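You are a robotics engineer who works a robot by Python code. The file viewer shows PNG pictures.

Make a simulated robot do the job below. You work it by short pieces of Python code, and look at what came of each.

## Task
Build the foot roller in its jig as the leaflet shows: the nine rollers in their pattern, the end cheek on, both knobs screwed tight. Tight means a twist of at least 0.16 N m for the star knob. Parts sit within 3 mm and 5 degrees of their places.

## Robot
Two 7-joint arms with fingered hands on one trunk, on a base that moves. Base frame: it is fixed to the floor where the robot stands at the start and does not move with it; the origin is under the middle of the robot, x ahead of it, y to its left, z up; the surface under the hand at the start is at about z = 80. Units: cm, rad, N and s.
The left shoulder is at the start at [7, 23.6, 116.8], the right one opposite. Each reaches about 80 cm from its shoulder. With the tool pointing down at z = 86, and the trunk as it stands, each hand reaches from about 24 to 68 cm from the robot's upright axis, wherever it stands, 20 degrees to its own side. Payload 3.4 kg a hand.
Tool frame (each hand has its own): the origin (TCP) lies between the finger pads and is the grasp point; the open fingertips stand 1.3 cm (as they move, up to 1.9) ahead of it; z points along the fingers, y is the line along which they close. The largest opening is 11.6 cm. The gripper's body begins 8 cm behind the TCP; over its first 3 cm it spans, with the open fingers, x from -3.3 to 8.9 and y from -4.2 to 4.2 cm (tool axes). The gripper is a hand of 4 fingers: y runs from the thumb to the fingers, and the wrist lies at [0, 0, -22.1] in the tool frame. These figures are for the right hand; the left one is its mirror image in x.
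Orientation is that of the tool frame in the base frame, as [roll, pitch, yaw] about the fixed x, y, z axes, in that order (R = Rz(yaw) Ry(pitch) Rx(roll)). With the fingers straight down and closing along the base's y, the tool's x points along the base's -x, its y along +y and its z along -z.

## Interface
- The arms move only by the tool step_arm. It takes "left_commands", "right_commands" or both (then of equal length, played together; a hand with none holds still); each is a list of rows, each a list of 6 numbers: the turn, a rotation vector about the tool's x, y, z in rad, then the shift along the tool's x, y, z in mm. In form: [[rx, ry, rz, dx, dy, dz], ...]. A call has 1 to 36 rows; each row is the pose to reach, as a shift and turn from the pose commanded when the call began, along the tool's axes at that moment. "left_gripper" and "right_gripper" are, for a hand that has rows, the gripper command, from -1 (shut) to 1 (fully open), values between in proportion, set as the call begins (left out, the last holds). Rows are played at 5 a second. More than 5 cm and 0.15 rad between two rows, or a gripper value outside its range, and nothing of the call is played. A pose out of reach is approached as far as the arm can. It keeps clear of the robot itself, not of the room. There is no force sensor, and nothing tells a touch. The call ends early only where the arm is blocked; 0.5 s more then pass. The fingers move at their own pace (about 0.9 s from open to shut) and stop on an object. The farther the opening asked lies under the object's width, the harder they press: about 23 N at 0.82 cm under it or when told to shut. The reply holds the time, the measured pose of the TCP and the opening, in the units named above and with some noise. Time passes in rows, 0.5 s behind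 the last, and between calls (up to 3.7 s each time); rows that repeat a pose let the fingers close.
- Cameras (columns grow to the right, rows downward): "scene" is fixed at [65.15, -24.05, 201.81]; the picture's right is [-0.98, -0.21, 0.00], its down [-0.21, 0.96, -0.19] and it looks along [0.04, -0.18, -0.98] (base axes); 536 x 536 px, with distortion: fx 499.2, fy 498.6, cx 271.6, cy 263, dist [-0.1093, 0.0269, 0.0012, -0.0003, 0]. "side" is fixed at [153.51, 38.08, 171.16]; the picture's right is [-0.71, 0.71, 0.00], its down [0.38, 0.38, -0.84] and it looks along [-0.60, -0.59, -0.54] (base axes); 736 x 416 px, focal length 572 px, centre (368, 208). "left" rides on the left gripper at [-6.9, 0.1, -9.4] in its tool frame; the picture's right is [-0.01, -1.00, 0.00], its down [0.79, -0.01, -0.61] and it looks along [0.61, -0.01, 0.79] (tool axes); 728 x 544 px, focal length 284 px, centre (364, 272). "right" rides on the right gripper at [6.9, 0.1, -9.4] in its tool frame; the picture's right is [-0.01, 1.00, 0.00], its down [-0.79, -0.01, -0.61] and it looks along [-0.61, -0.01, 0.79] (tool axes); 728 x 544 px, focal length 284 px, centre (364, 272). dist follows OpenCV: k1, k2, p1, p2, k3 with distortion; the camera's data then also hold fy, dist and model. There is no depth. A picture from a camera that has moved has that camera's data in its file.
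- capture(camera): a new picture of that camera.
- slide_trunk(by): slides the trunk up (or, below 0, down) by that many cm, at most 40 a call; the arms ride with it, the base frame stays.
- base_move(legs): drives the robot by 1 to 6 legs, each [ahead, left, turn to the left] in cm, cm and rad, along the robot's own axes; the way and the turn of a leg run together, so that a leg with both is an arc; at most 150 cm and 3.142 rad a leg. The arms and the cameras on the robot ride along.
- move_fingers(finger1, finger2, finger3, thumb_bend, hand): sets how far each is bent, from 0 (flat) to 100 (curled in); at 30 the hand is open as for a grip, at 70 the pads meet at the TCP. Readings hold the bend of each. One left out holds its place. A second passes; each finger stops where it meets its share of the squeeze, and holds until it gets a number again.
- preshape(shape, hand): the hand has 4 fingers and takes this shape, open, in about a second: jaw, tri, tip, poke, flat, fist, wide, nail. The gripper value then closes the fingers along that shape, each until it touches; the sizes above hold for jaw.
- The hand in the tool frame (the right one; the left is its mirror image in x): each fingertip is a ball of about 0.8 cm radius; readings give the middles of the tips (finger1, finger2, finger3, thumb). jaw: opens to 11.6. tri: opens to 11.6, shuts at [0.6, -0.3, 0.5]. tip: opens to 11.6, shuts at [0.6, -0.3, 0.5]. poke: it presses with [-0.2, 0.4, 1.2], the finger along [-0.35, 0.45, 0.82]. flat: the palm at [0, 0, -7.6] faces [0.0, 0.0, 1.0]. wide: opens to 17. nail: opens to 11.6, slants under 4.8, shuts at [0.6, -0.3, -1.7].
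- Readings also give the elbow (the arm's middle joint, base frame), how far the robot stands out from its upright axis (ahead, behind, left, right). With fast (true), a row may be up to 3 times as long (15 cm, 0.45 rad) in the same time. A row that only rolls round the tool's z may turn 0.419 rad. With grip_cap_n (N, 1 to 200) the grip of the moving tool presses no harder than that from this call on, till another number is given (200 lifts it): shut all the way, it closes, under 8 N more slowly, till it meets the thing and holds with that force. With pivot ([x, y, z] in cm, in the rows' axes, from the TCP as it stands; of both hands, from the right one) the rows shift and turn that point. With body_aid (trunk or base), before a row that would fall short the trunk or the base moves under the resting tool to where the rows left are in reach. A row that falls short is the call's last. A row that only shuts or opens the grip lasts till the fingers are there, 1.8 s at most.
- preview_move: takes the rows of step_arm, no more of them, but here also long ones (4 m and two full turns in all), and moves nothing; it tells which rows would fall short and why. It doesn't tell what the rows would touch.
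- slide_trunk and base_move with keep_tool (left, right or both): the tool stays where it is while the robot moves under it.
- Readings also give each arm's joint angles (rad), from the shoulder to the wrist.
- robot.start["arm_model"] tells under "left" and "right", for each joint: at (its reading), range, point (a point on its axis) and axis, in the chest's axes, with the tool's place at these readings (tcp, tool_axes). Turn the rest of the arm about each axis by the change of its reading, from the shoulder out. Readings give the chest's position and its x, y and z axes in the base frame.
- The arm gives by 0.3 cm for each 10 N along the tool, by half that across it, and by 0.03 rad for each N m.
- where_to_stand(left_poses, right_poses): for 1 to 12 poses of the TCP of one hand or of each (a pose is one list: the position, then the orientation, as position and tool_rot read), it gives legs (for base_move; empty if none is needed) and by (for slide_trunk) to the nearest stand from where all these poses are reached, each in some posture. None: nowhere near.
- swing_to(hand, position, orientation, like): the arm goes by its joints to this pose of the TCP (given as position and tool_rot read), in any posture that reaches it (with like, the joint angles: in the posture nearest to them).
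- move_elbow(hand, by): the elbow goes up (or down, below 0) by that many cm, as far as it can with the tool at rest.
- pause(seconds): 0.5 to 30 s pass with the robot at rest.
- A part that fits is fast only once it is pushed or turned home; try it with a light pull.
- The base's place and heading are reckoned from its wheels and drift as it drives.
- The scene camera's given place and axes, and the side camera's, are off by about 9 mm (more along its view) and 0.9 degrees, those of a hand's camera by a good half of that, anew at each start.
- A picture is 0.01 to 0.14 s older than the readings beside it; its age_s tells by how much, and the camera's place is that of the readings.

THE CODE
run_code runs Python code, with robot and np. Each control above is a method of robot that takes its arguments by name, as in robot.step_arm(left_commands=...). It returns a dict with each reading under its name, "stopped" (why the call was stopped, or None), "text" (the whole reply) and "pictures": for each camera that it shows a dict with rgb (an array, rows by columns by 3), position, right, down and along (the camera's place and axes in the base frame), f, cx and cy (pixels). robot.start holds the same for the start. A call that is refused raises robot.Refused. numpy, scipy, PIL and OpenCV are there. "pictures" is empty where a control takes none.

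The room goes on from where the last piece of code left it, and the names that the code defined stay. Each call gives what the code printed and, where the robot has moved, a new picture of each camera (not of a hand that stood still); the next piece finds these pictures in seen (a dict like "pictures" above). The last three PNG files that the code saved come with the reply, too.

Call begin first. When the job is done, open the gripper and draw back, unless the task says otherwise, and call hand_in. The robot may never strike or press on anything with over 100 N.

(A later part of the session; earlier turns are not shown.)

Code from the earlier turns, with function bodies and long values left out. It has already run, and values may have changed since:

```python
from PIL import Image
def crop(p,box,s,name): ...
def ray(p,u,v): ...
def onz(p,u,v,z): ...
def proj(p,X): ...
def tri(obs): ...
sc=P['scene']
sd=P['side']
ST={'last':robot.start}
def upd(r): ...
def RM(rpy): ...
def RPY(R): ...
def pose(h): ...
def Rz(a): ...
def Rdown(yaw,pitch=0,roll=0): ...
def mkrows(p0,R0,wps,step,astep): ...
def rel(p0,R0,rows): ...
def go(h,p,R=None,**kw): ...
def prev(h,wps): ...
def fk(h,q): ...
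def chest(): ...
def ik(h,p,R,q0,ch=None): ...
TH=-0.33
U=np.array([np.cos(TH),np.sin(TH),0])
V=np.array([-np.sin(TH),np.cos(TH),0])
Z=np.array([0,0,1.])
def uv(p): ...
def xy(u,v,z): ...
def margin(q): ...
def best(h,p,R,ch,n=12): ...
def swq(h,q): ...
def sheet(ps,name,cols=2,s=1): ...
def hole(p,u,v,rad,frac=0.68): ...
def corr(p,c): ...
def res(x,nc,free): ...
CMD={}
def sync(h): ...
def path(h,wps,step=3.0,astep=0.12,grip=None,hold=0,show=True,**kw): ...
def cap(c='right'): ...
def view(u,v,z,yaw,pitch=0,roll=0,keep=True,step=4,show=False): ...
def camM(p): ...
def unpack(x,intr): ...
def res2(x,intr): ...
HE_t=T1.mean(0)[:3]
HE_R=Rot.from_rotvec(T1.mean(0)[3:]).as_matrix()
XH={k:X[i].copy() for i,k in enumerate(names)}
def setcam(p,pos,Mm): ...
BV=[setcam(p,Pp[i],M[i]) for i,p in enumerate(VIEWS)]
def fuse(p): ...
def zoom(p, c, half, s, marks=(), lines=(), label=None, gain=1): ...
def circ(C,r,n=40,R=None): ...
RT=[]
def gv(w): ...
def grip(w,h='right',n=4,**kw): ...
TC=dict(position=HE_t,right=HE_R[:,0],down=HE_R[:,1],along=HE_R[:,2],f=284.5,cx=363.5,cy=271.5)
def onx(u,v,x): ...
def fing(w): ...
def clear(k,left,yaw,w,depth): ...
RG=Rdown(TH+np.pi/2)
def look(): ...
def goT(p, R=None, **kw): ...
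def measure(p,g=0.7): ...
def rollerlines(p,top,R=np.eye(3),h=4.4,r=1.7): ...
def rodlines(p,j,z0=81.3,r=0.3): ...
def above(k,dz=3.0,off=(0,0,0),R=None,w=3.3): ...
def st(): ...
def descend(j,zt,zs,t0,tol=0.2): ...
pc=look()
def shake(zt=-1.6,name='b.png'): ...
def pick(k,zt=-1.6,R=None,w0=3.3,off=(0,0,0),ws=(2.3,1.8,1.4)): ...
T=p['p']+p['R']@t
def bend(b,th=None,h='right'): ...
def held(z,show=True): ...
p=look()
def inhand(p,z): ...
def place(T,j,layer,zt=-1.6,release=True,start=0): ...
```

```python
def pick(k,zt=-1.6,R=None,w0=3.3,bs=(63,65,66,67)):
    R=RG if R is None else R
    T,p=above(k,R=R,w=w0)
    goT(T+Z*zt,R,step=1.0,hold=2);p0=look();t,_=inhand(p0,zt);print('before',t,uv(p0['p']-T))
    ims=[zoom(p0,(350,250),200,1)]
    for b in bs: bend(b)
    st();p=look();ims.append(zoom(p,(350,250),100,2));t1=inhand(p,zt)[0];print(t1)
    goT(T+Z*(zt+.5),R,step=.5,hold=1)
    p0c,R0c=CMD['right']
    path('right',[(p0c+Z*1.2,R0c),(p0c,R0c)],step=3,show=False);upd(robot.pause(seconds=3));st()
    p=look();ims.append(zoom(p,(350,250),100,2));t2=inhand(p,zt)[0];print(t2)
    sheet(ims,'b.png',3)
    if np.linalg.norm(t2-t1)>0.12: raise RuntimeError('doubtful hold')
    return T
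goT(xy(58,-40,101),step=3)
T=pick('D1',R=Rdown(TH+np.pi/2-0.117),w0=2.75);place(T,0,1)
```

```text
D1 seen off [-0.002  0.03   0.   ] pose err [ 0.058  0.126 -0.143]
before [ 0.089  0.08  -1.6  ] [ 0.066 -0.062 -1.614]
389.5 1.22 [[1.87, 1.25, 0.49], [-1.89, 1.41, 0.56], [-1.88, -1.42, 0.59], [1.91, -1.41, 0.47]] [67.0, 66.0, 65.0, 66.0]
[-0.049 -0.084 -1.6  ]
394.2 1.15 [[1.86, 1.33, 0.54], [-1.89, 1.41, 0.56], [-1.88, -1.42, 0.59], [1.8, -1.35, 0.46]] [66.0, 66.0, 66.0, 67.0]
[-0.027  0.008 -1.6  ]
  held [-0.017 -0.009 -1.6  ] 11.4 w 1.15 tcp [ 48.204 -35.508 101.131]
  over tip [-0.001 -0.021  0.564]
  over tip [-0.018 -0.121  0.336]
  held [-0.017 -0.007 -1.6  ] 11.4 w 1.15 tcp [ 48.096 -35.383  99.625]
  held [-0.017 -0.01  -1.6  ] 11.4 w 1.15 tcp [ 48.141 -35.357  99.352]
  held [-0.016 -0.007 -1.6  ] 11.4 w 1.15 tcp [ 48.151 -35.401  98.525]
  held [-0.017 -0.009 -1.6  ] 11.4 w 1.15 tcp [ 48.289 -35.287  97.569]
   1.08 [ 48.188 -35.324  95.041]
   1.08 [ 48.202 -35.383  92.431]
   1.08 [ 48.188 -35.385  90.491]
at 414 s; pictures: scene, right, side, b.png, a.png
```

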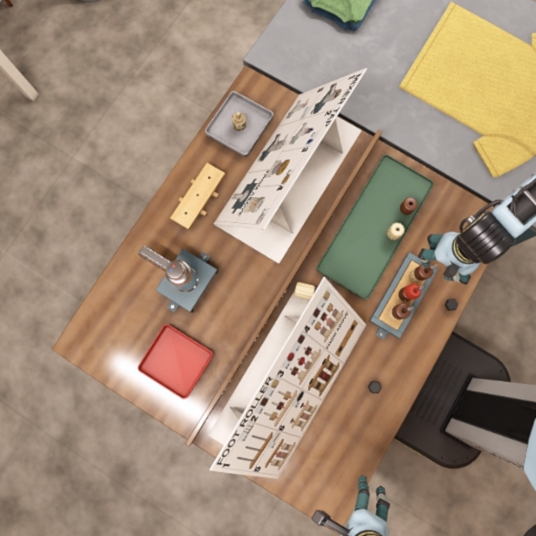

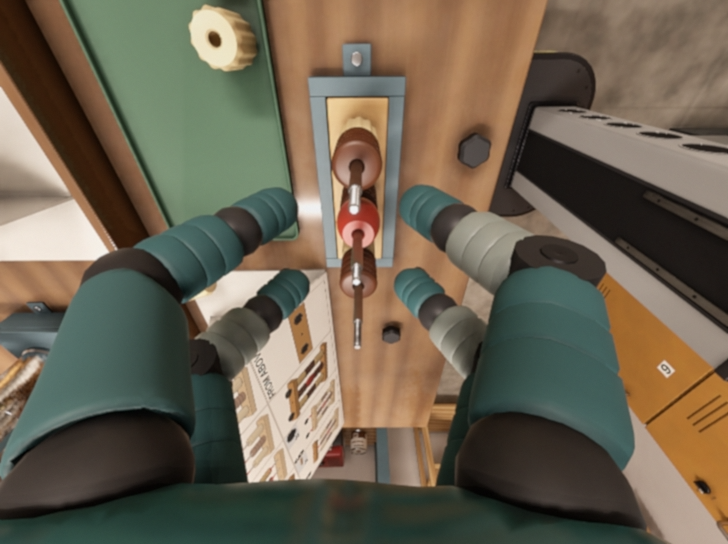

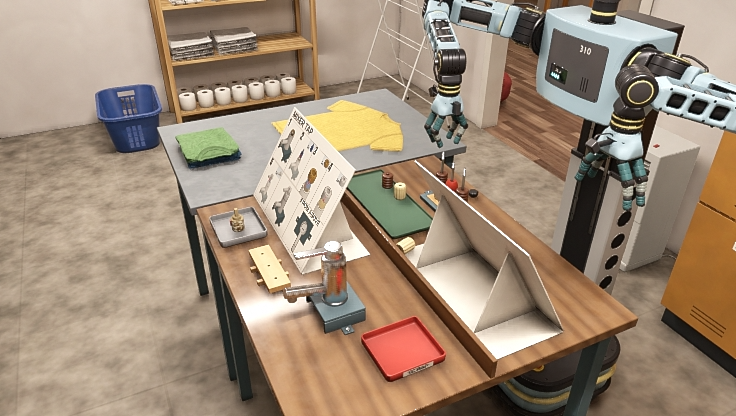

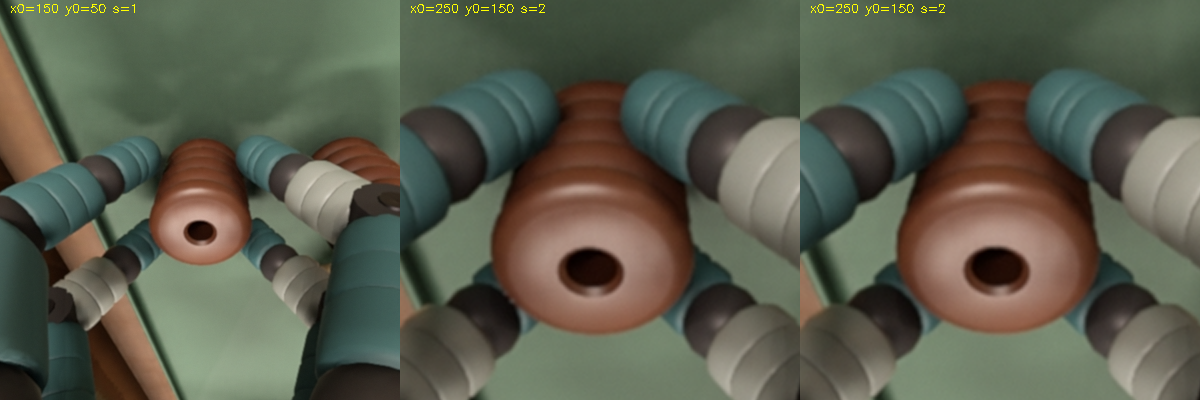

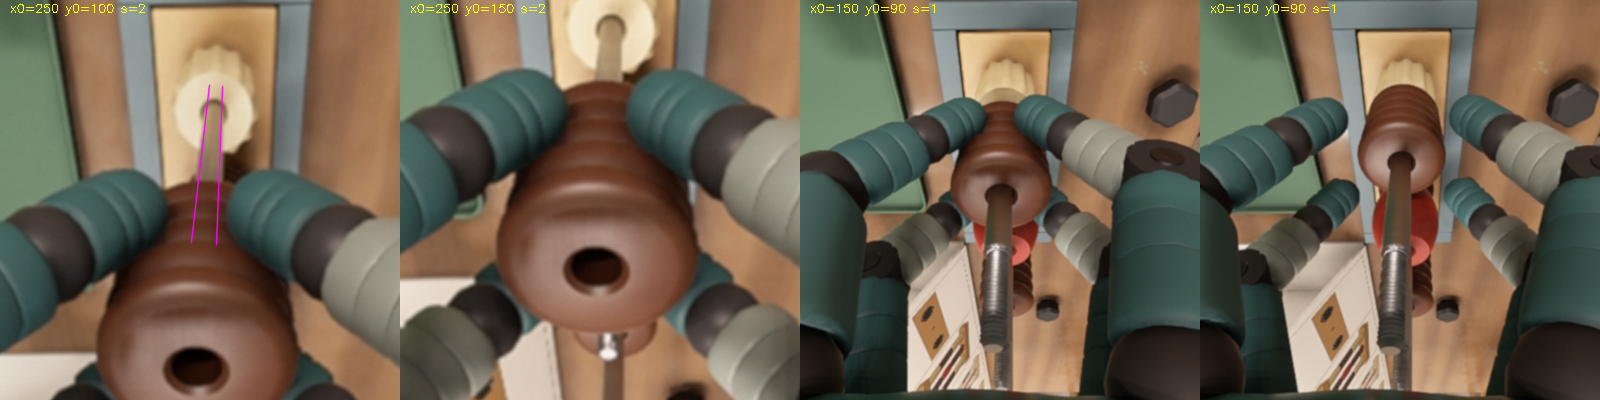

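```python
goT(xy(56,-42,101),step=3)
T=pick('D2',w0=3.0);place(T,1,2)
import shutil;shutil.copy('a.png','c.png')
goT(xy(56,-38,101),step=3)
T=pick('L2');place(T,0,2)
```

```text
D2 seen off [ 0.028 -0.031  0.   ] pose err [0.178 0.055 0.021]
before [ 0.15   0.025 -1.6  ] [ 0.007  0.106 -1.617]
424.4 1.38 [[1.87, 1.44, 0.64], [-1.92, 1.31, 0.54], [-1.91, -1.31, 0.56], [1.67, -1.46, 0.55]] [65.0, 66.0, 66.0, 66.0]
[-0.016 -0.003 -1.6  ]
429.5 1.13 [[1.83, 1.43, 0.5], [-1.94, 1.38, 0.52], [-1.87, -1.43, 0.46], [1.73, -1.25, 0.46]] [66.0, 66.0, 66.0, 66.0]
[-0.115  0.091 -1.6  ]
Traceback (most recent call last):
  File "code48", line 3, in <module>
    T=pick('D2',w0=3.0);place(T,1,2)
  File "code47", line 14, in pick
    if np.linalg.norm(t2-t1)>0.12: raise RuntimeError('doubtful hold')
                                   ^^^^^^^^^^^^^^^^^^^^^^^^^^^^^^^^^^^
RuntimeError: doubtful hold
at 430 s; pictures: scene, right, side, b.png
```

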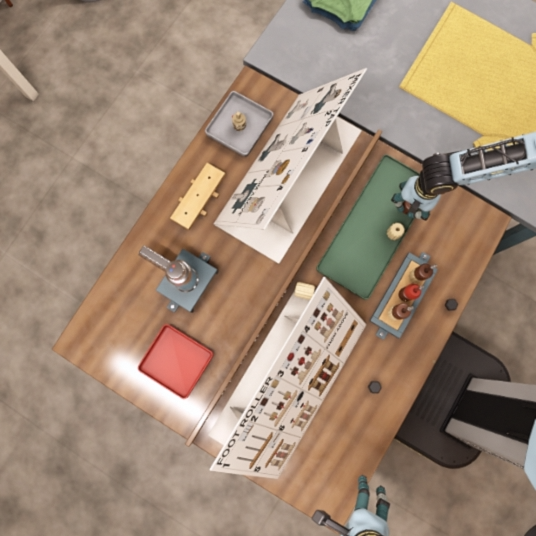

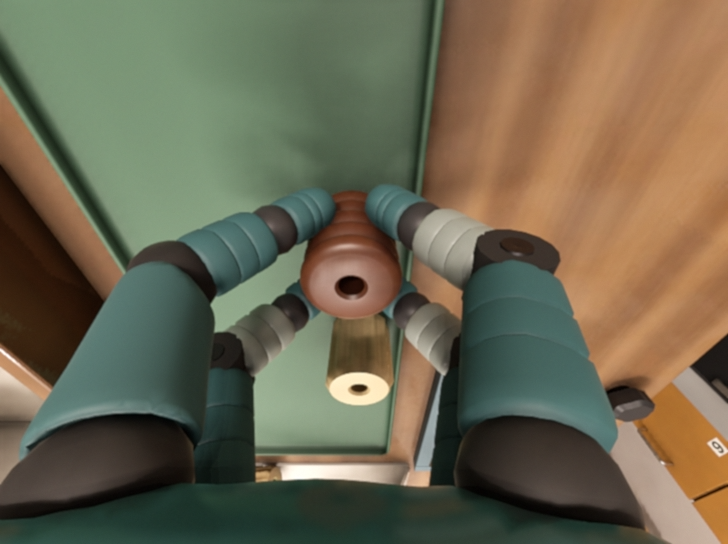

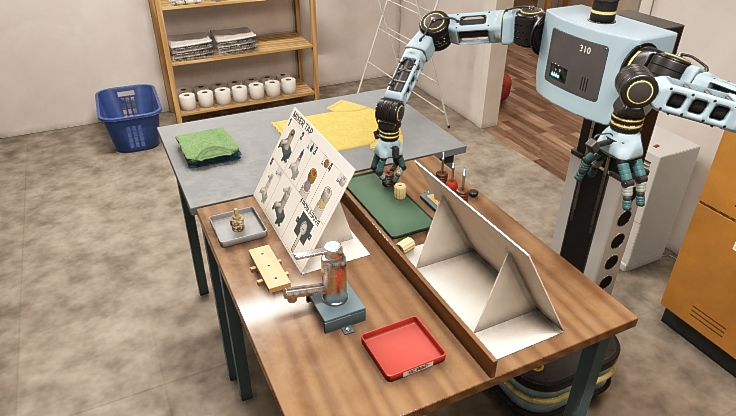

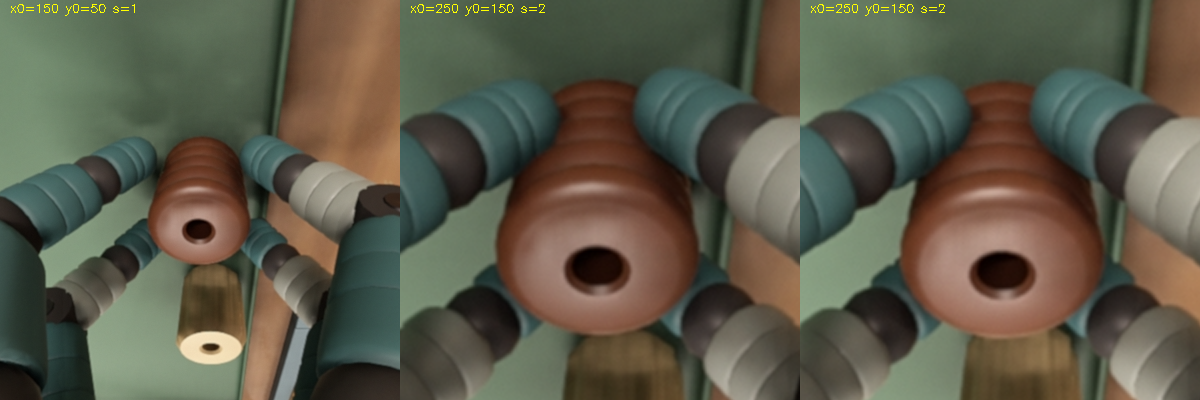

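```python
t1=inhand(look(),-1.6)[0];shake();t2=inhand(look(),-1.6)[0]
if np.linalg.norm(t2-t1)<0.07: place(XH['D2'],1,2)
```

```text
430.9 1.13 [[1.83, 1.43, 0.5], [-1.94, 1.38, 0.52], [-1.87, -1.43, 0.46], [1.73, -1.25, 0.46]] [66.0, 66.0, 66.0, 66.0]
435.9 1.13 [[1.83, 1.43, 0.5], [-1.94, 1.38, 0.52], [-1.87, -1.43, 0.46], [1.73, -1.25, 0.46]] [66.0, 66.0, 66.0, 66.0]
[-0.115  0.091 -1.6  ] [-0.117  0.098 -1.6  ]
  held [-0.151  0.018 -1.6  ] 11.1 w 1.07 tcp [ 48.123 -29.823 101.212]
  over tip [-0.061 -0.123  0.431]
  over tip [-0.097 -0.031  0.37 ]
  held [-0.152  0.027 -1.6  ] 11.1 w 1.06 tcp [ 48.258 -30.163  98.811]
  held [-0.151  0.027 -1.6  ] 11.1 w 1.06 tcp [ 48.104 -30.06   98.436]
  held [-0.152  0.027 -1.6  ] 11.1 w 1.06 tcp [ 48.094 -30.002  97.534]
  held [-0.149  0.018 -1.6  ] 11.2 w 1.06 tcp [ 48.173 -29.922  96.56 ]
   1.08 [ 48.193 -30.044  94.186]
   1.08 [ 48.232 -29.983  93.25 ]
at 455 s; pictures: scene, right, side, b.png, a.png
```

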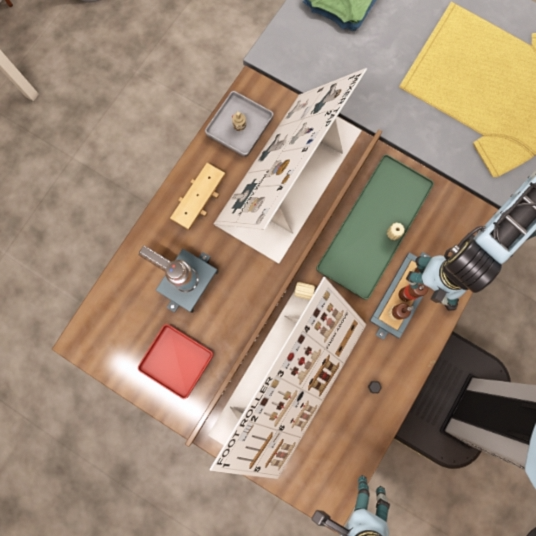

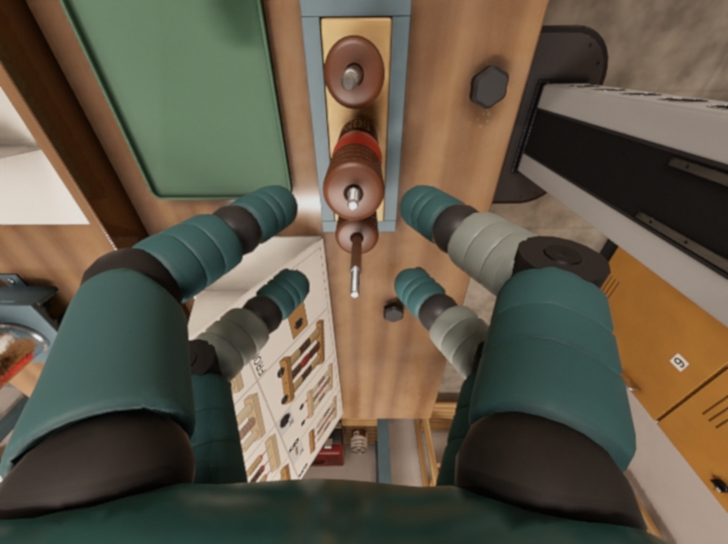

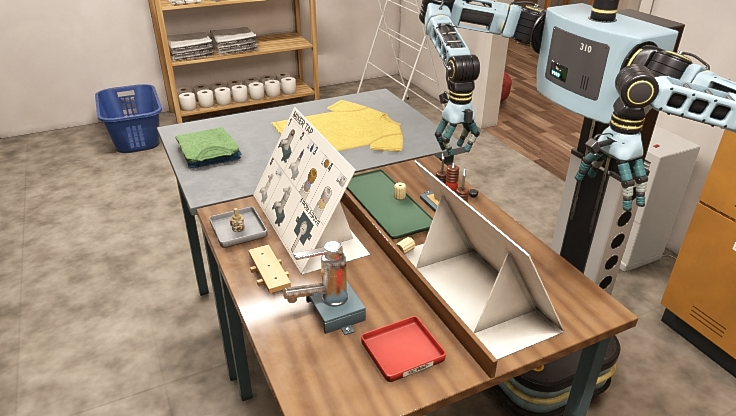

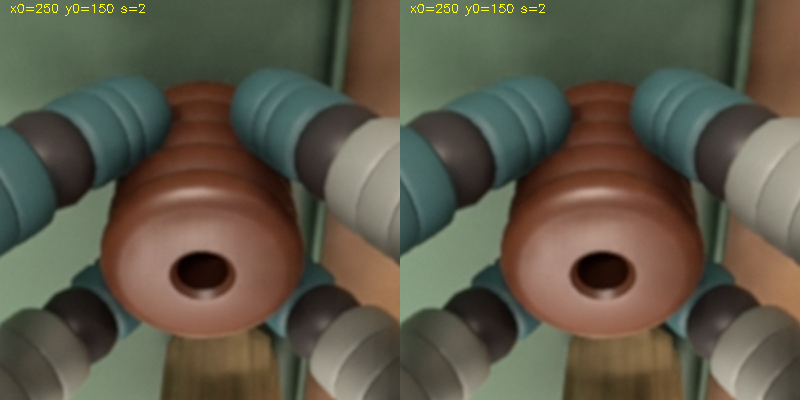

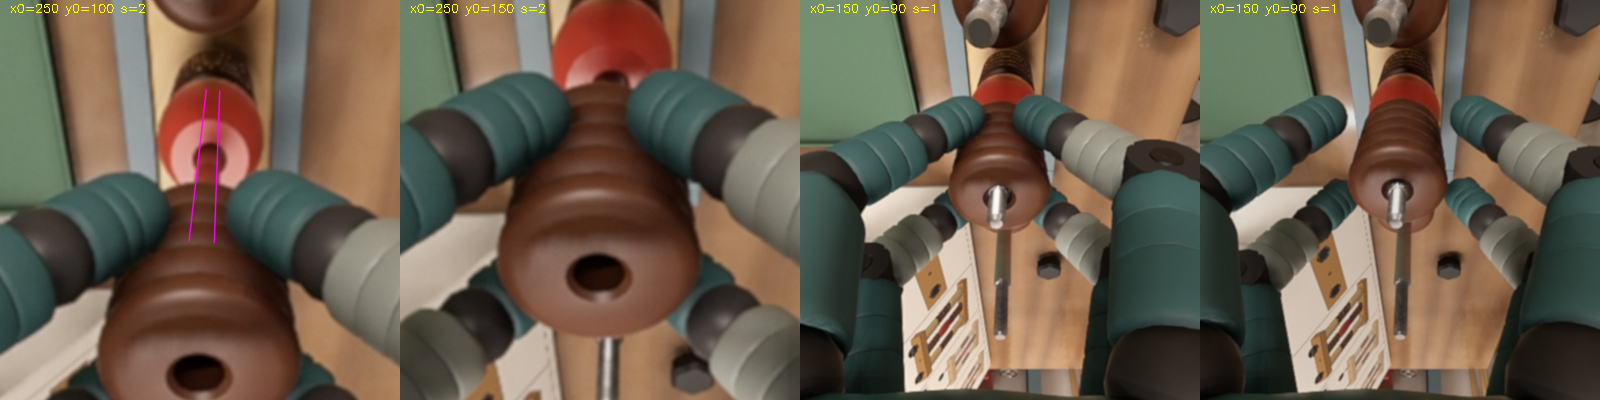

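```python
def pickplace(k,j,layer,**kw):
    try: T=pick(k,**kw)
    except RuntimeError as ex:
        if 'doubtful' not in str(ex): raise
        T=XH[k];t1=inhand(look(),-1.6)[0];shake();t2=inhand(look(),-1.6)[0]
        if np.linalg.norm(t2-t1)>0.07: raise
    place(T,j,layer)
goT(xy(56,-38,101),step=3)
pickplace('L2',0,2)
```

```text
L2 seen off [0.035 0.04  0.   ] pose err [-0.052  0.02   0.12 ]
before [ 0.013  0.093 -1.6  ] [ 0.067 -0.059 -1.659]
465.7 1.22 [[1.91, 1.43, 0.55], [-1.97, 1.45, 0.65], [-1.87, -1.34, 0.48], [1.92, -1.25, 0.4]] [66.0, 65.0, 66.0, 66.0]
[-0.069 -0.006 -1.6  ]
470.4 1.12 [[1.91, 1.43, 0.55], [-1.97, 1.45, 0.65], [-1.87, -1.34, 0.48], [1.91, -1.2, 0.59]] [66.0, 65.0, 66.0, 69.0]
[-0.014 -0.01  -1.6  ]
Traceback (most recent call last):
  File "code50", line 10, in <module>
    pickplace('L2',0,2)
    ~~~~~~~~~^^^^^^^^^^
  File "code50", line 8, in pickplace
    place(T,j,layer)
    ~~~~~^^^^^^^^^^^
  File "code46", line 11, in place
    goT(np.r_[T[:2],z],step=1.5);held(zt,show=False)
                                 ~~~~^^^^^^^^^^^^^^^
  File "code44", line 5, in held
    if w<0.8 or np.hypot(*t[:2])>0.45 or not 9<r<15: raise RuntimeError('grip changed')
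                                                     ^^^^^^^^^^^^^^^^^^^^^^^^^^^^^^^^^^
RuntimeError: grip changed
at 472 s; pictures: scene, right, side, b.png
```

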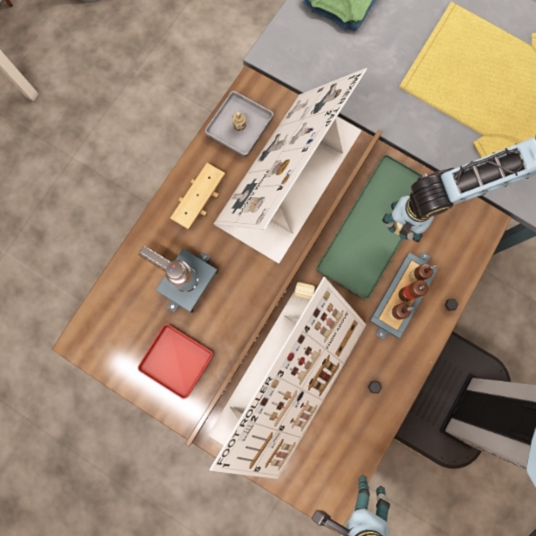

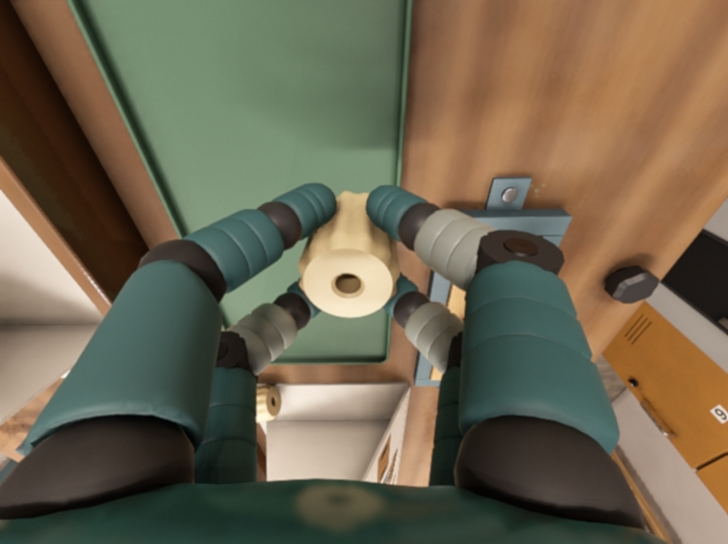

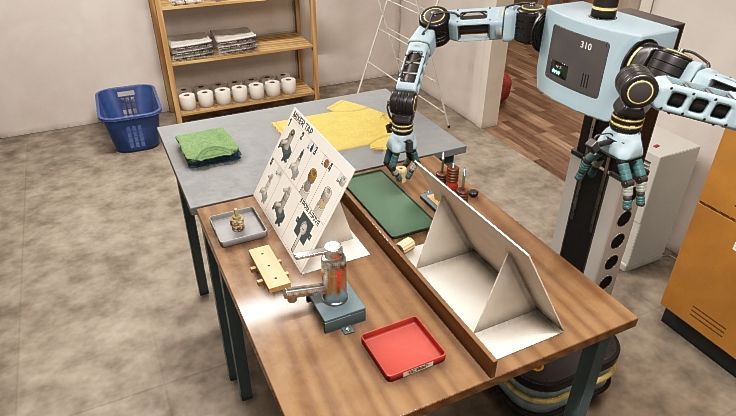

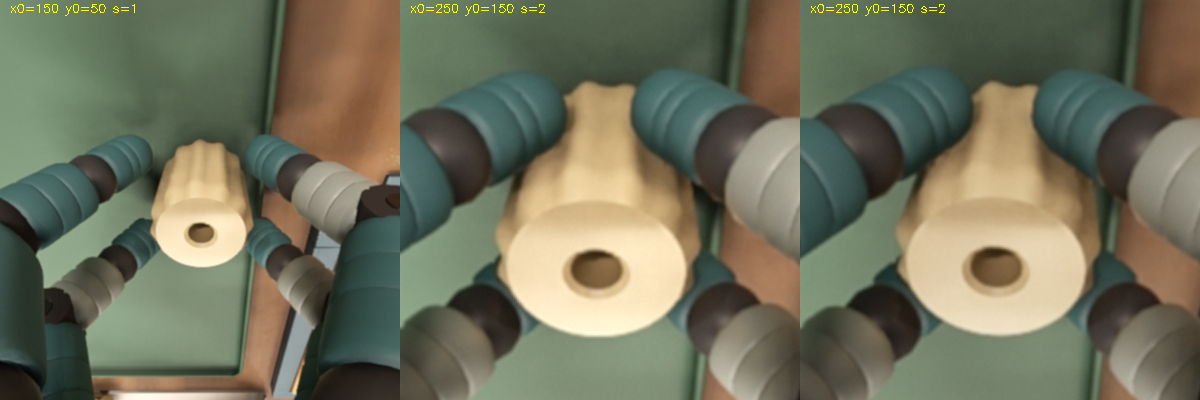

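```python
p=look();print(inhand(p,-1.6))
FR=[0.66]
def inhand(p,z):
    u,v=proj(TC,[0,0,z])[0];dep=(np.array([0,0,z])-HE_t)@HE_R[:,2]
    u,v,r=hole(p,u,v,.45*284.5/dep,frac=FR[0]);o,d=ray(TC,u,v);return o+d*(z-o[2])/d[2],(u,v,r)
print(inhand(p,-1.6));st()
place(XH['L2'],0,2)
```

```text
(array([ 0.041, -0.077, -1.6  ]), (np.float64(345.14937913968265), np.float64(281.57426033744207), np.float64(8.844470279766142)))
(array([-0.023, -0.007, -1.6  ]), (np.float64(347.2995614375007), np.float64(283.02191937995747), np.float64(11.783157194902909)))
471.7 1.12 [[1.91, 1.43, 0.55], [-1.97, 1.45, 0.65], [-1.87, -1.34, 0.48], [1.91, -1.2, 0.59]] [66.0, 65.0, 66.0, 69.0]
  held [-0.014 -0.019 -1.6  ] 11.7 w 1.11 tcp [ 48.129 -35.413 101.242]
  over tip [0.066 0.07  0.425]
  over tip [-0.063 -0.127  0.479]
  held [-0.014 -0.018 -1.6  ] 11.7 w 1.11 tcp [ 48.184 -35.499  99.645]
  held [-0.014 -0.019 -1.6  ] 11.7 w 1.11 tcp [ 48.142 -35.469  99.255]
  held [-0.014 -0.018 -1.6  ] 11.7 w 1.11 tcp [ 48.196 -35.466  98.322]
  held [-0.013 -0.019 -1.6  ] 11.7 w 1.11 tcp [ 48.207 -35.373  97.441]
   1.11 [ 48.17  -35.433  94.895]
   1.11 [ 48.226 -35.378  93.069]
at 488 s; pictures: scene, right, side, a.png
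```

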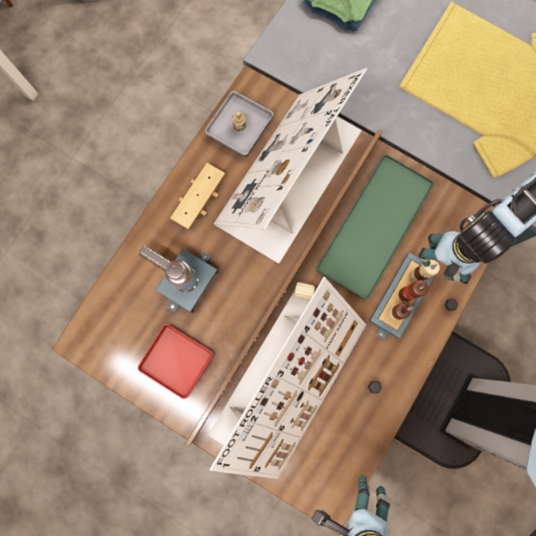

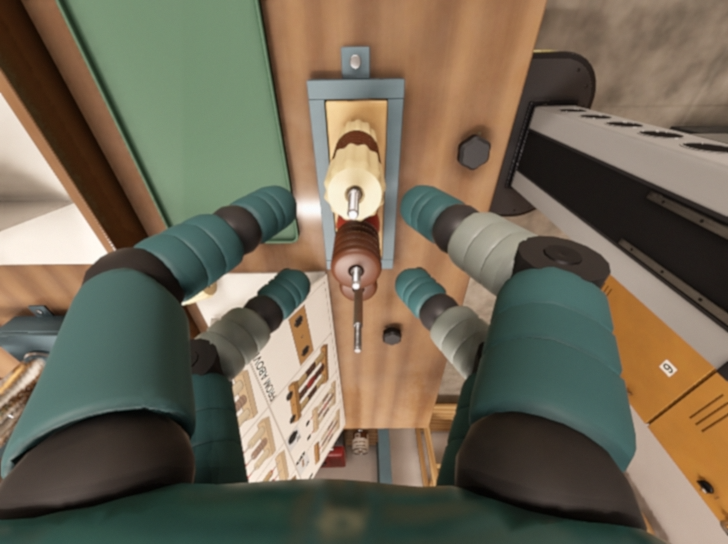

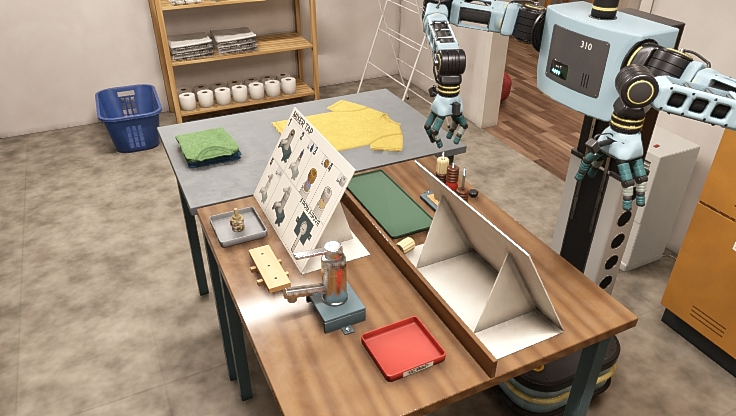

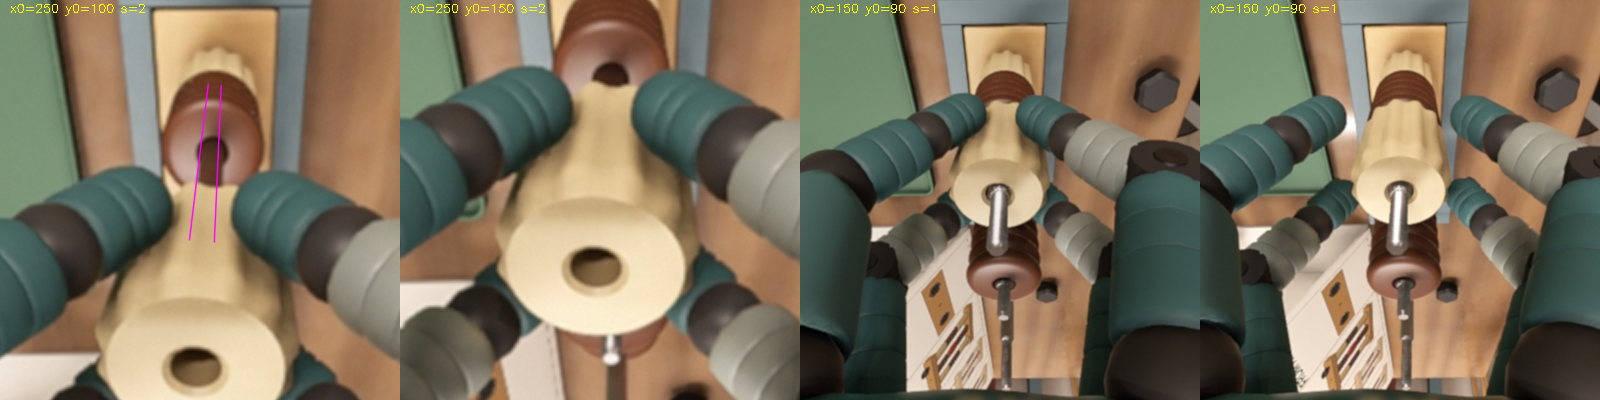

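```python
goT(xy(58,-36,101),step=3,grip=gv(11))
W=[]
goT(xy(60,-31,97),Rdown(TH+np.pi/2,-0.25),step=3,hold=1);W.append(look())
goT(xy(64,-30,91),Rdown(TH+np.pi/2,-0.35),step=2,hold=1);W.append(look())
goT(xy(70,-31,93),Rdown(TH+np.pi/2,-0.4),step=2,hold=1);W.append(look())
goT(xy(68,-33,100),Rdown(TH+np.pi/2,-0.6),step=2,hold=1);W.append(look())
print(ST['last']['right_joint angles'])
sheet(W,'a.png')
```

```text
[1.395, 0.616, -1.567, 1.084, 2.065, -1.175, -2.826]
at 495 s; pictures: scene, right, side, a.png
```

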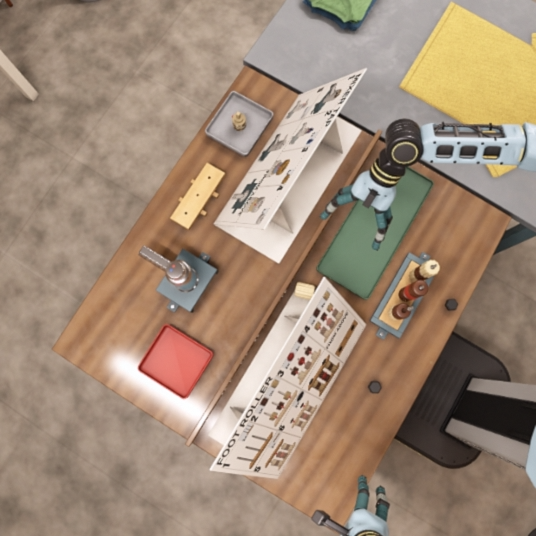

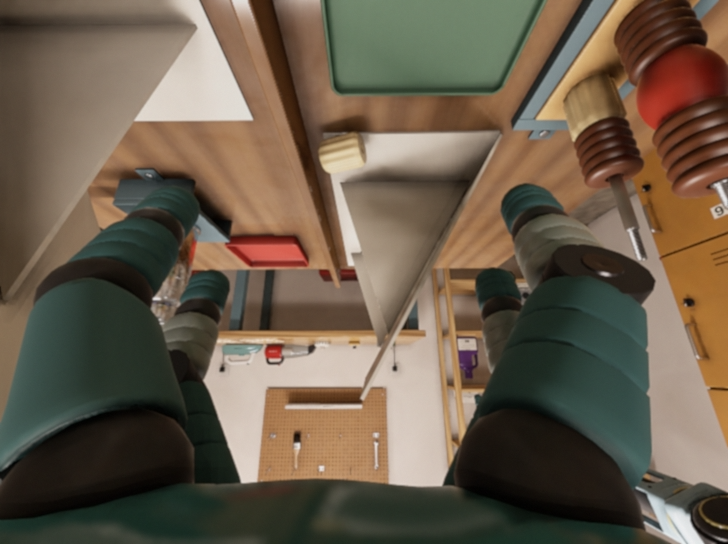

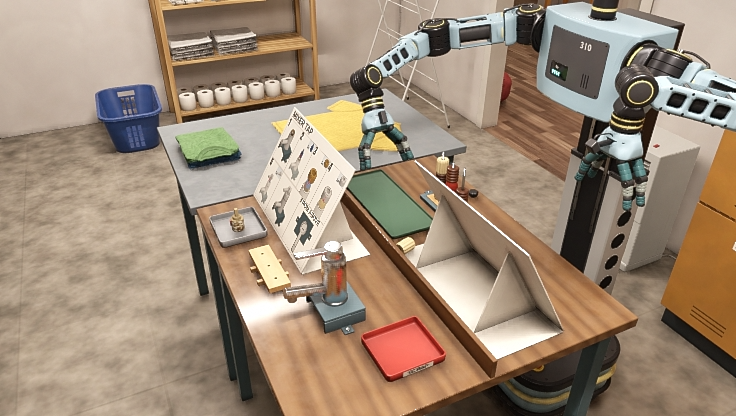

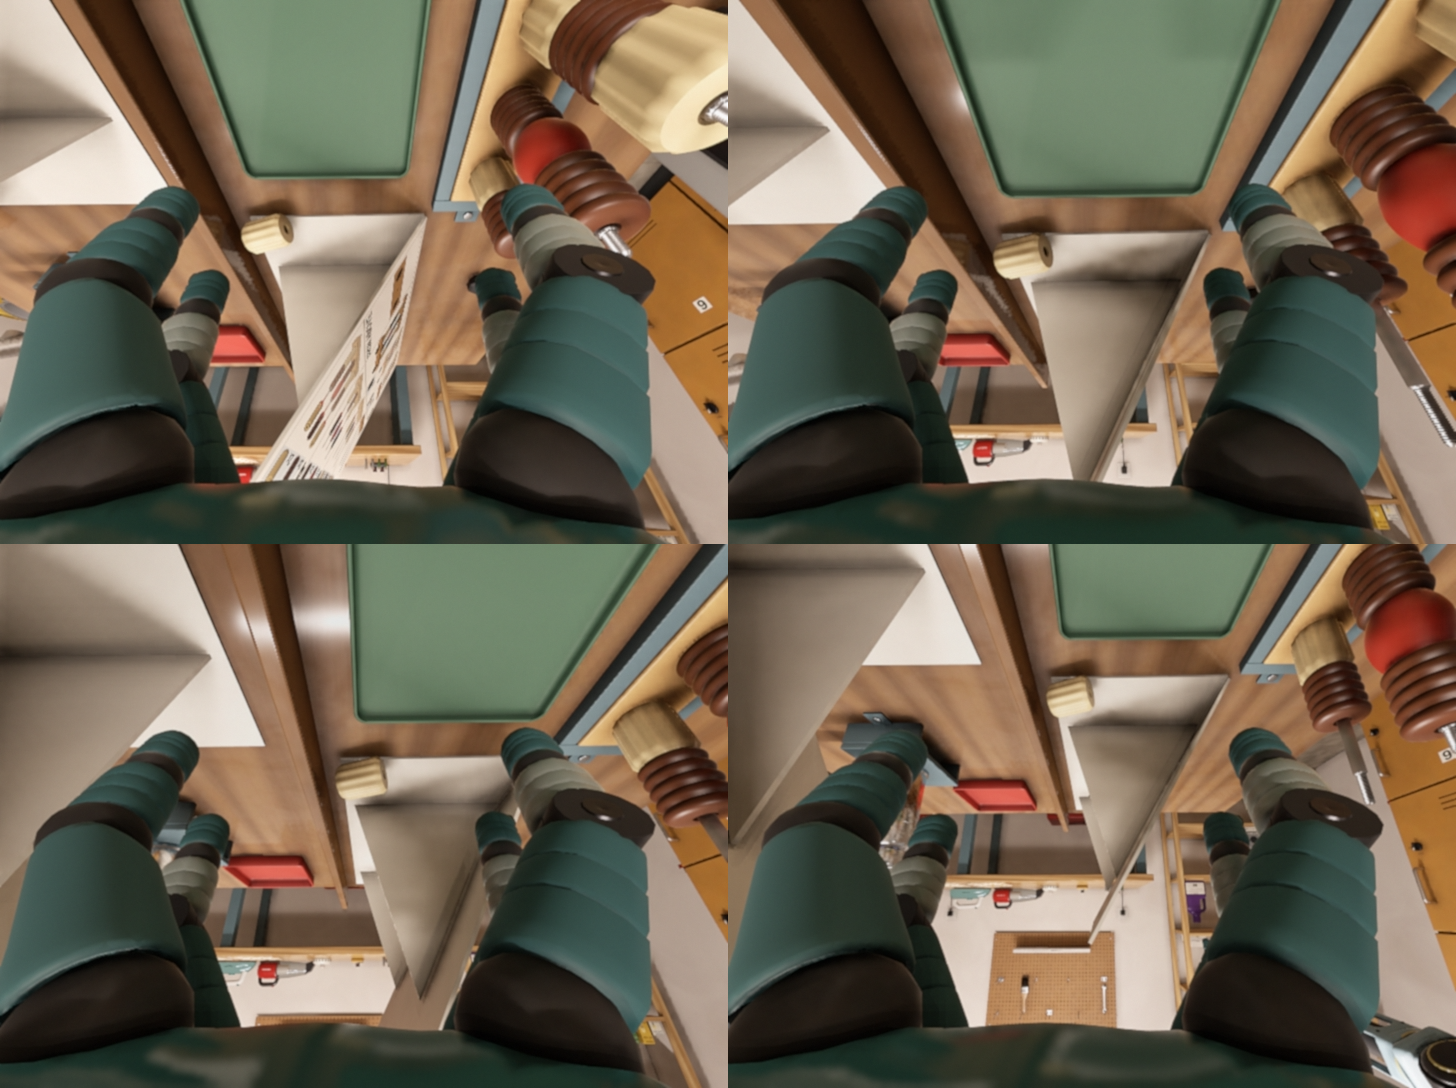

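```python
Xh,e=tri([(W[0],287,232),(W[1],1044-728,251),(pc,171,202)] if False else [(W[0],287,232),(W[1],1044-728,251)]);print('end',uv(Xh),e)
for n,o in dict(lfbot=[(W[0],424,214),(W[1],1208-728,231),(W[3],500,131)],plate=[(W[1],1000-728,235),(W[2],337,757-544),(W[3],322,133)],rib=[(W[0],280,266),(W[1],1033-728,281),(W[2],357,806-544),(W[3],341,182)],ribin=[(W[1],1177-728,280),(W[3],466,181)],ribtop=[(W[2],421,1000-544),(W[3],385,343)],tray=[(W[0],246,177),(W[1],999-728,196),(W[2],355,721-544),(W[3],333,93)],tray2=[(W[0],410,177),(W[1],1203-728,194),(W[3],501,92)],mixplate=[(W[2],264,746-544),(W[3],253,120)]).items():
    Xr,e=tri(o);print(n,uv(Xr),np.round(e,2))
print('lf top',uv(tri([(W[3],362,400),(BV[1],1190-728,300)])[0]), uv(tri([(sc,325,277),(sd,415,160)])[0]))
def cyl(p,C,a,r=1.7,h=4.4):
    a=a/np.linalg.norm(a);x=np.cross(a,Z);x/=np.linalg.norm(x);R=np.stack([x,np.cross(a,x),a],1)
    return [proj(p,circ(C+a*h/2*s_,r_,R=R)) for s_,r_ in((1,1.5),(-1,1.5),(1,.45),(-1,.45))]
ang=-0.3;ax=xy(np.cos(ang),np.sin(ang),0);Cf=Xh+ax*2.2
Cf[2]=81.8;print(uv(Cf))
sheet([zoom(p,proj(p,Cf)[0],45,4.4,lines=cyl(p,Cf,ax)) for p in W]+[zoom(p,proj(p,Cf)[0],45,4.4) for p in W],'a.png',4)
```

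```text
end [ 68.172 -16.695  80.739] [0.07134643023138078, 0.07134643023139844]
lfbot [ 52.825 -18.728  80.159] [0.04 0.1  0.13]
plate [ 71.97  -18.979  80.376] [0.19 0.14 0.09]
rib [ 70.461 -10.532  80.522] [0.07 0.05 0.13 0.16]
ribin [ 54.365 -12.08   81.506] [0. 0.]
ribtop [ 64.616  -7.683 101.05 ] [0.53 0.53]
tray [ 70.138 -24.406  81.388] [0.13 0.16 0.04 0.15]
tray2 [ 54.958 -23.615  80.564] [0.05 0.13 0.17]
mixplate [ 78.013 -22.009  81.591] [0.02 0.02]
lf top [ 62.397 -26.231 101.073] [ 68.335 -20.026 106.411]
[ 70.273 -17.345  81.8  ]
at 495 s; pictures: a.png
```

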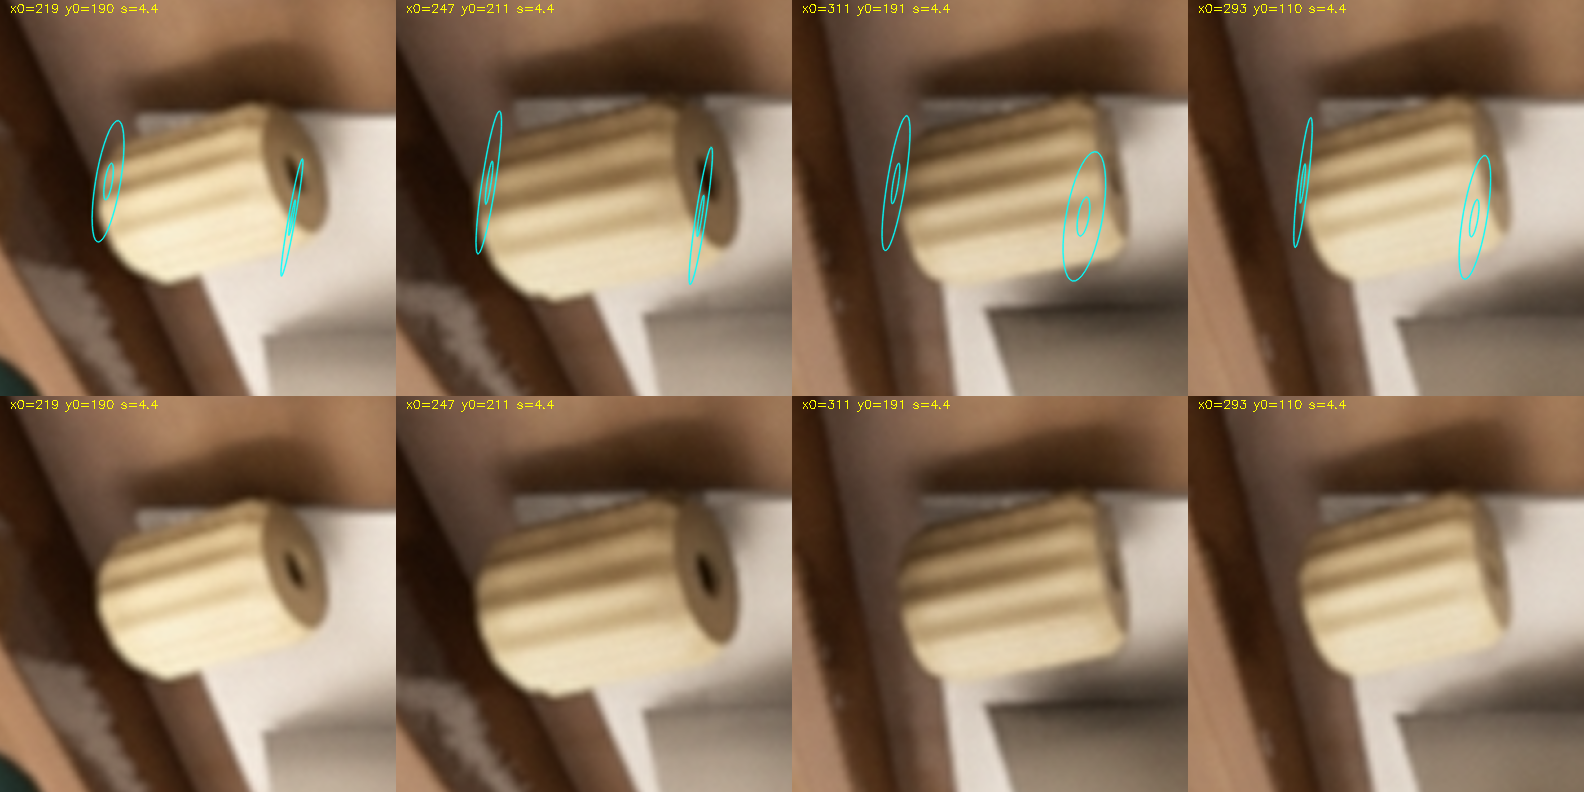

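```python
E1=[onz(W[0],219+295/4.4,190+175/4.4,81.85),onz(W[1],247+(708-396)/4.4,211+179/4.4,81.85)];print([uv(e) for e in E1])
Xh=np.mean(E1,0)
ang=0.33;ax=xy(np.cos(ang),np.sin(ang),0);Cf=Xh+ax*2.2;print(uv(Cf))
sheet([zoom(p,proj(p,Cf)[0],45,4.4,lines=cyl(p,Cf,ax)) for p in W],'a.png',4)
print(uv(onz(W[3],362,400,106.5)), uv(onz(W[3],366,388,106.5)))
Xd=[onz(W[2],u,v,84.25) for u,v in [(262,10),(345,363)]];print([uv(x) for x in Xd])
print([uv(onz(W[3],u,v,80)) for u,v in [(272,0),(320,180)]])
```

```text
[array([ 67.714, -18.129,  81.85 ]), array([ 67.759, -18.01 ,  81.85 ])]
[ 69.818 -17.357  81.85 ]
[ 67.715 -18.995 106.5  ] [ 67.389  -6.649 106.5  ]
[array([ 73.397, -35.52 ,  84.25 ]), array([74.3  , 28.865, 84.25 ])]
[array([ 73.693, -30.531,  80.   ]), array([ 73.443, -10.482,  80.   ])]
at 495 s; pictures: a.png
```

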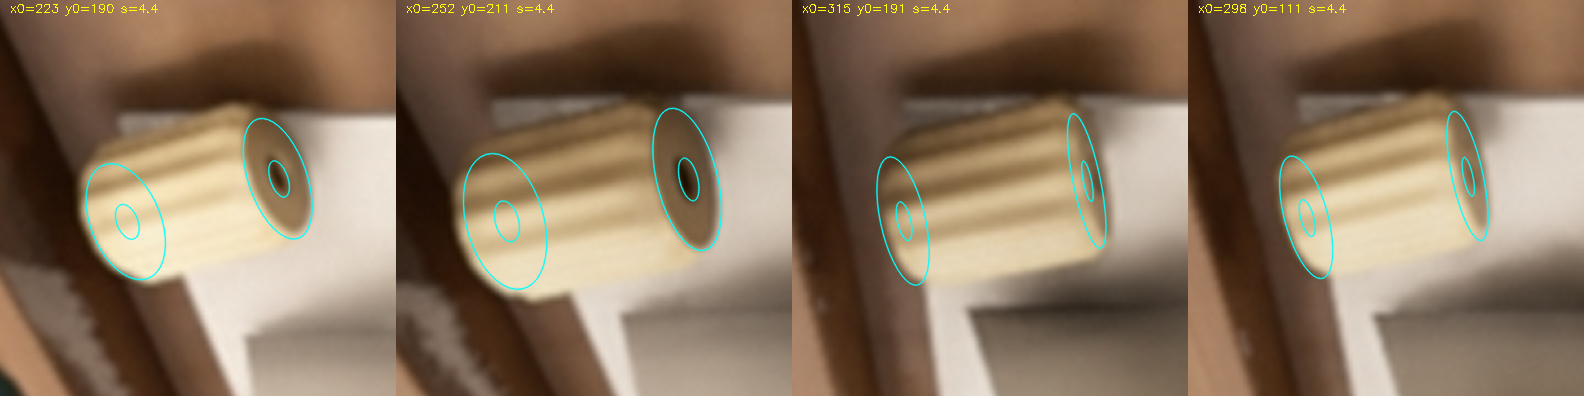

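```python
def handpts(y0,y1=None):
    y1=y0 if y1 is None else y1;S_=[]
    for sx,yy in((-1.9,y0),(1.9,y1)):
        for sy in(-1,1):
            K=np.array([[sx,sy*yy,.5,.8],[sx,sy*(yy+.7),-1.05,.85],[sx,sy*(yy+2.3),-3.6,1.3],[sx,sy*3.0,-8,1.4]])
            for a,b in zip(K[:-1],K[1:]): S_+=[a+(b-a)*t for t in np.linspace(0,1,5)]
    for x in(-2.3,0,2.3):
        for y in(-3.2,0,3.2):
            for z in(-8.6,-10.5,-12.3):S_.append([x,y,z,1.2])
    for z in np.arange(-13,-20,-1.5):S_.append([0,0,z,4.3])
    S_.append([0,0,-22.1,5.2])
    for x in(5,6.5,7.9):
        for y in(-1.5,0,1.5):
            for z in(-9,-11,-13):S_.append([x,y,z,1.2])
    return np.array(S_,float)
def obst():
    O={}
    zz,vv=np.meshgrid(np.arange(80,106.6,.5),np.arange(-19,0,.5));O['panel']=np.c_[52.8+.564*(zz.ravel()-80)+.3,vv.ravel(),zz.ravel()]
    uu,zz=np.meshgrid(np.arange(54,70.6,.5),np.arange(80,102,.5));m=(uu<70.5-(zz-80)*.28)&(uu>52.8+.564*(zz-80));O['rib']=np.c_[uu[m],np.full(m.sum(),-10.8),zz[m]]
    zz,vv=np.meshgrid(np.arange(80,84.3,.35),np.arange(-40,0,.35));O['div']=np.c_[np.full(zz.size,73.5),vv.ravel(),zz.ravel()]
    uu,vv=np.meshgrid(np.arange(55,80,.35),np.arange(-35,-5,.35));O['table']=np.c_[uu.ravel(),vv.ravel(),np.full(uu.size,80.15)]
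    zz,vv=np.meshgrid(np.arange(80,107,.7),np.arange(-64,-22,.7));O['mix']=np.c_[97.5-.55*(zz.ravel()-80),vv.ravel(),zz.ravel()]
    return O
from scipy.spatial import cKDTree
OT={k:cKDTree(v) for k,v in obst().items()}
def clr(p,R,H):
    Wp=H[:,:3]@R.T+p;Wq=np.c_[Wp@U,Wp@V,Wp[:,2]]
    return {k:round(float((t.query(Wq)[0]-H[:,3]).min()),2) for k,t in OT.items()}
H=handpts(3.0)
for yaw in (0.33,0.2):
  for pit in (0,0.12,0.25):
    for roll in (-0.2,0.2,0.28):
        R=Rdown(TH+yaw,pit,roll);p_=Cf-ax*0.3+Z*0.1-R@np.array([-1.9,0,.5])
        print(yaw,pit,roll,uv(p_-R[:,2]*22.1),clr(p_,R,H))
```

```text
0.33 0 -0.2 [ 69.191 -22.317 104.1  ] {'panel': -1.23, 'rib': 1.21, 'div': 0.84, 'table': 0.41, 'mix': 8.71}
0.33 0 0.2 [ 66.281 -13.822 104.1  ] {'panel': -4.79, 'rib': -0.32, 'div': 1.93, 'table': 0.41, 'mix': 13.46}
0.33 0 0.28 [ 65.713 -12.161 103.67 ] {'panel': -4.52, 'rib': -1.66, 'div': 2.09, 'table': 0.17, 'mix': 14.79}
0.33 0.12 -0.2 [ 71.713 -21.454 104.168] {'panel': -0.21, 'rib': 1.02, 'div': 0.53, 'table': 0.41, 'mix': 6.23}
0.33 0.12 0.2 [ 68.803 -12.958 104.168] {'panel': -3.39, 'rib': -0.44, 'div': 1.6, 'table': 0.42, 'mix': 11.7}
0.33 0.12 0.28 [ 68.185 -11.314 103.741] {'panel': -3.71, 'rib': -0.81, 'div': 1.74, 'table': 0.19, 'mix': 13.18}
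0.33 0.25 -0.2 [ 74.431 -20.522 103.881] {'panel': 0.68, 'rib': 0.96, 'div': 0.17, 'table': 0.42, 'mix': 3.79}
0.33 0.25 0.2 [ 71.522 -12.027 103.881] {'panel': -0.98, 'rib': -0.52, 'div': 1.2, 'table': 0.43, 'mix': 10.15}
0.33 0.25 0.28 [ 70.852 -10.401 103.465] {'panel': -1.26, 'rib': -0.71, 'div': 1.34, 'table': 0.21, 'mix': 11.79}
0.2 0 -0.2 [ 68.564 -22.232 104.1  ] {'panel': -1.58, 'rib': 1.07, 'div': 1.57, 'table': 0.41, 'mix': 9.32}
0.2 0 0.2 [ 66.78  -13.431 104.1  ] {'panel': -5.01, 'rib': -0.51, 'div': 2.37, 'table': 0.41, 'mix': 13.2}
0.2 0 0.28 [ 66.431 -11.71  103.67 ] {'panel': -4.92, 'rib': -1.65, 'div': 2.48, 'table': 0.17, 'mix': 14.41}
0.2 0.12 -0.2 [ 71.176 -21.702 104.168] {'panel': -0.48, 'rib': 1.07, 'div': 1.22, 'table': 0.41, 'mix': 6.75}
0.2 0.12 0.2 [ 69.392 -12.902 104.168] {'panel': -2.87, 'rib': -0.57, 'div': 2.02, 'table': 0.42, 'mix': 11.24}
0.2 0.12 0.28 [ 68.993 -11.191 103.741] {'panel': -3.0, 'rib': -0.79, 'div': 2.12, 'table': 0.19, 'mix': 12.62}
0.2 0.25 -0.2 [ 73.992 -21.131 103.881] {'panel': -0.08, 'rib': 1.23, 'div': 0.85, 'table': 0.43, 'mix': 4.13}
0.2 0.25 0.2 [ 72.208 -12.331 103.881] {'panel': -0.98, 'rib': -0.65, 'div': 1.58, 'table': 0.44, 'mix': 9.45}
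0.2 0.25 0.28 [ 71.755 -10.631 103.465] {'panel': -1.11, 'rib': -0.83, 'div': 1.71, 'table': 0.2, 'mix': 11.01}
at 495 s; pictures: none, as the robot has not moved
```

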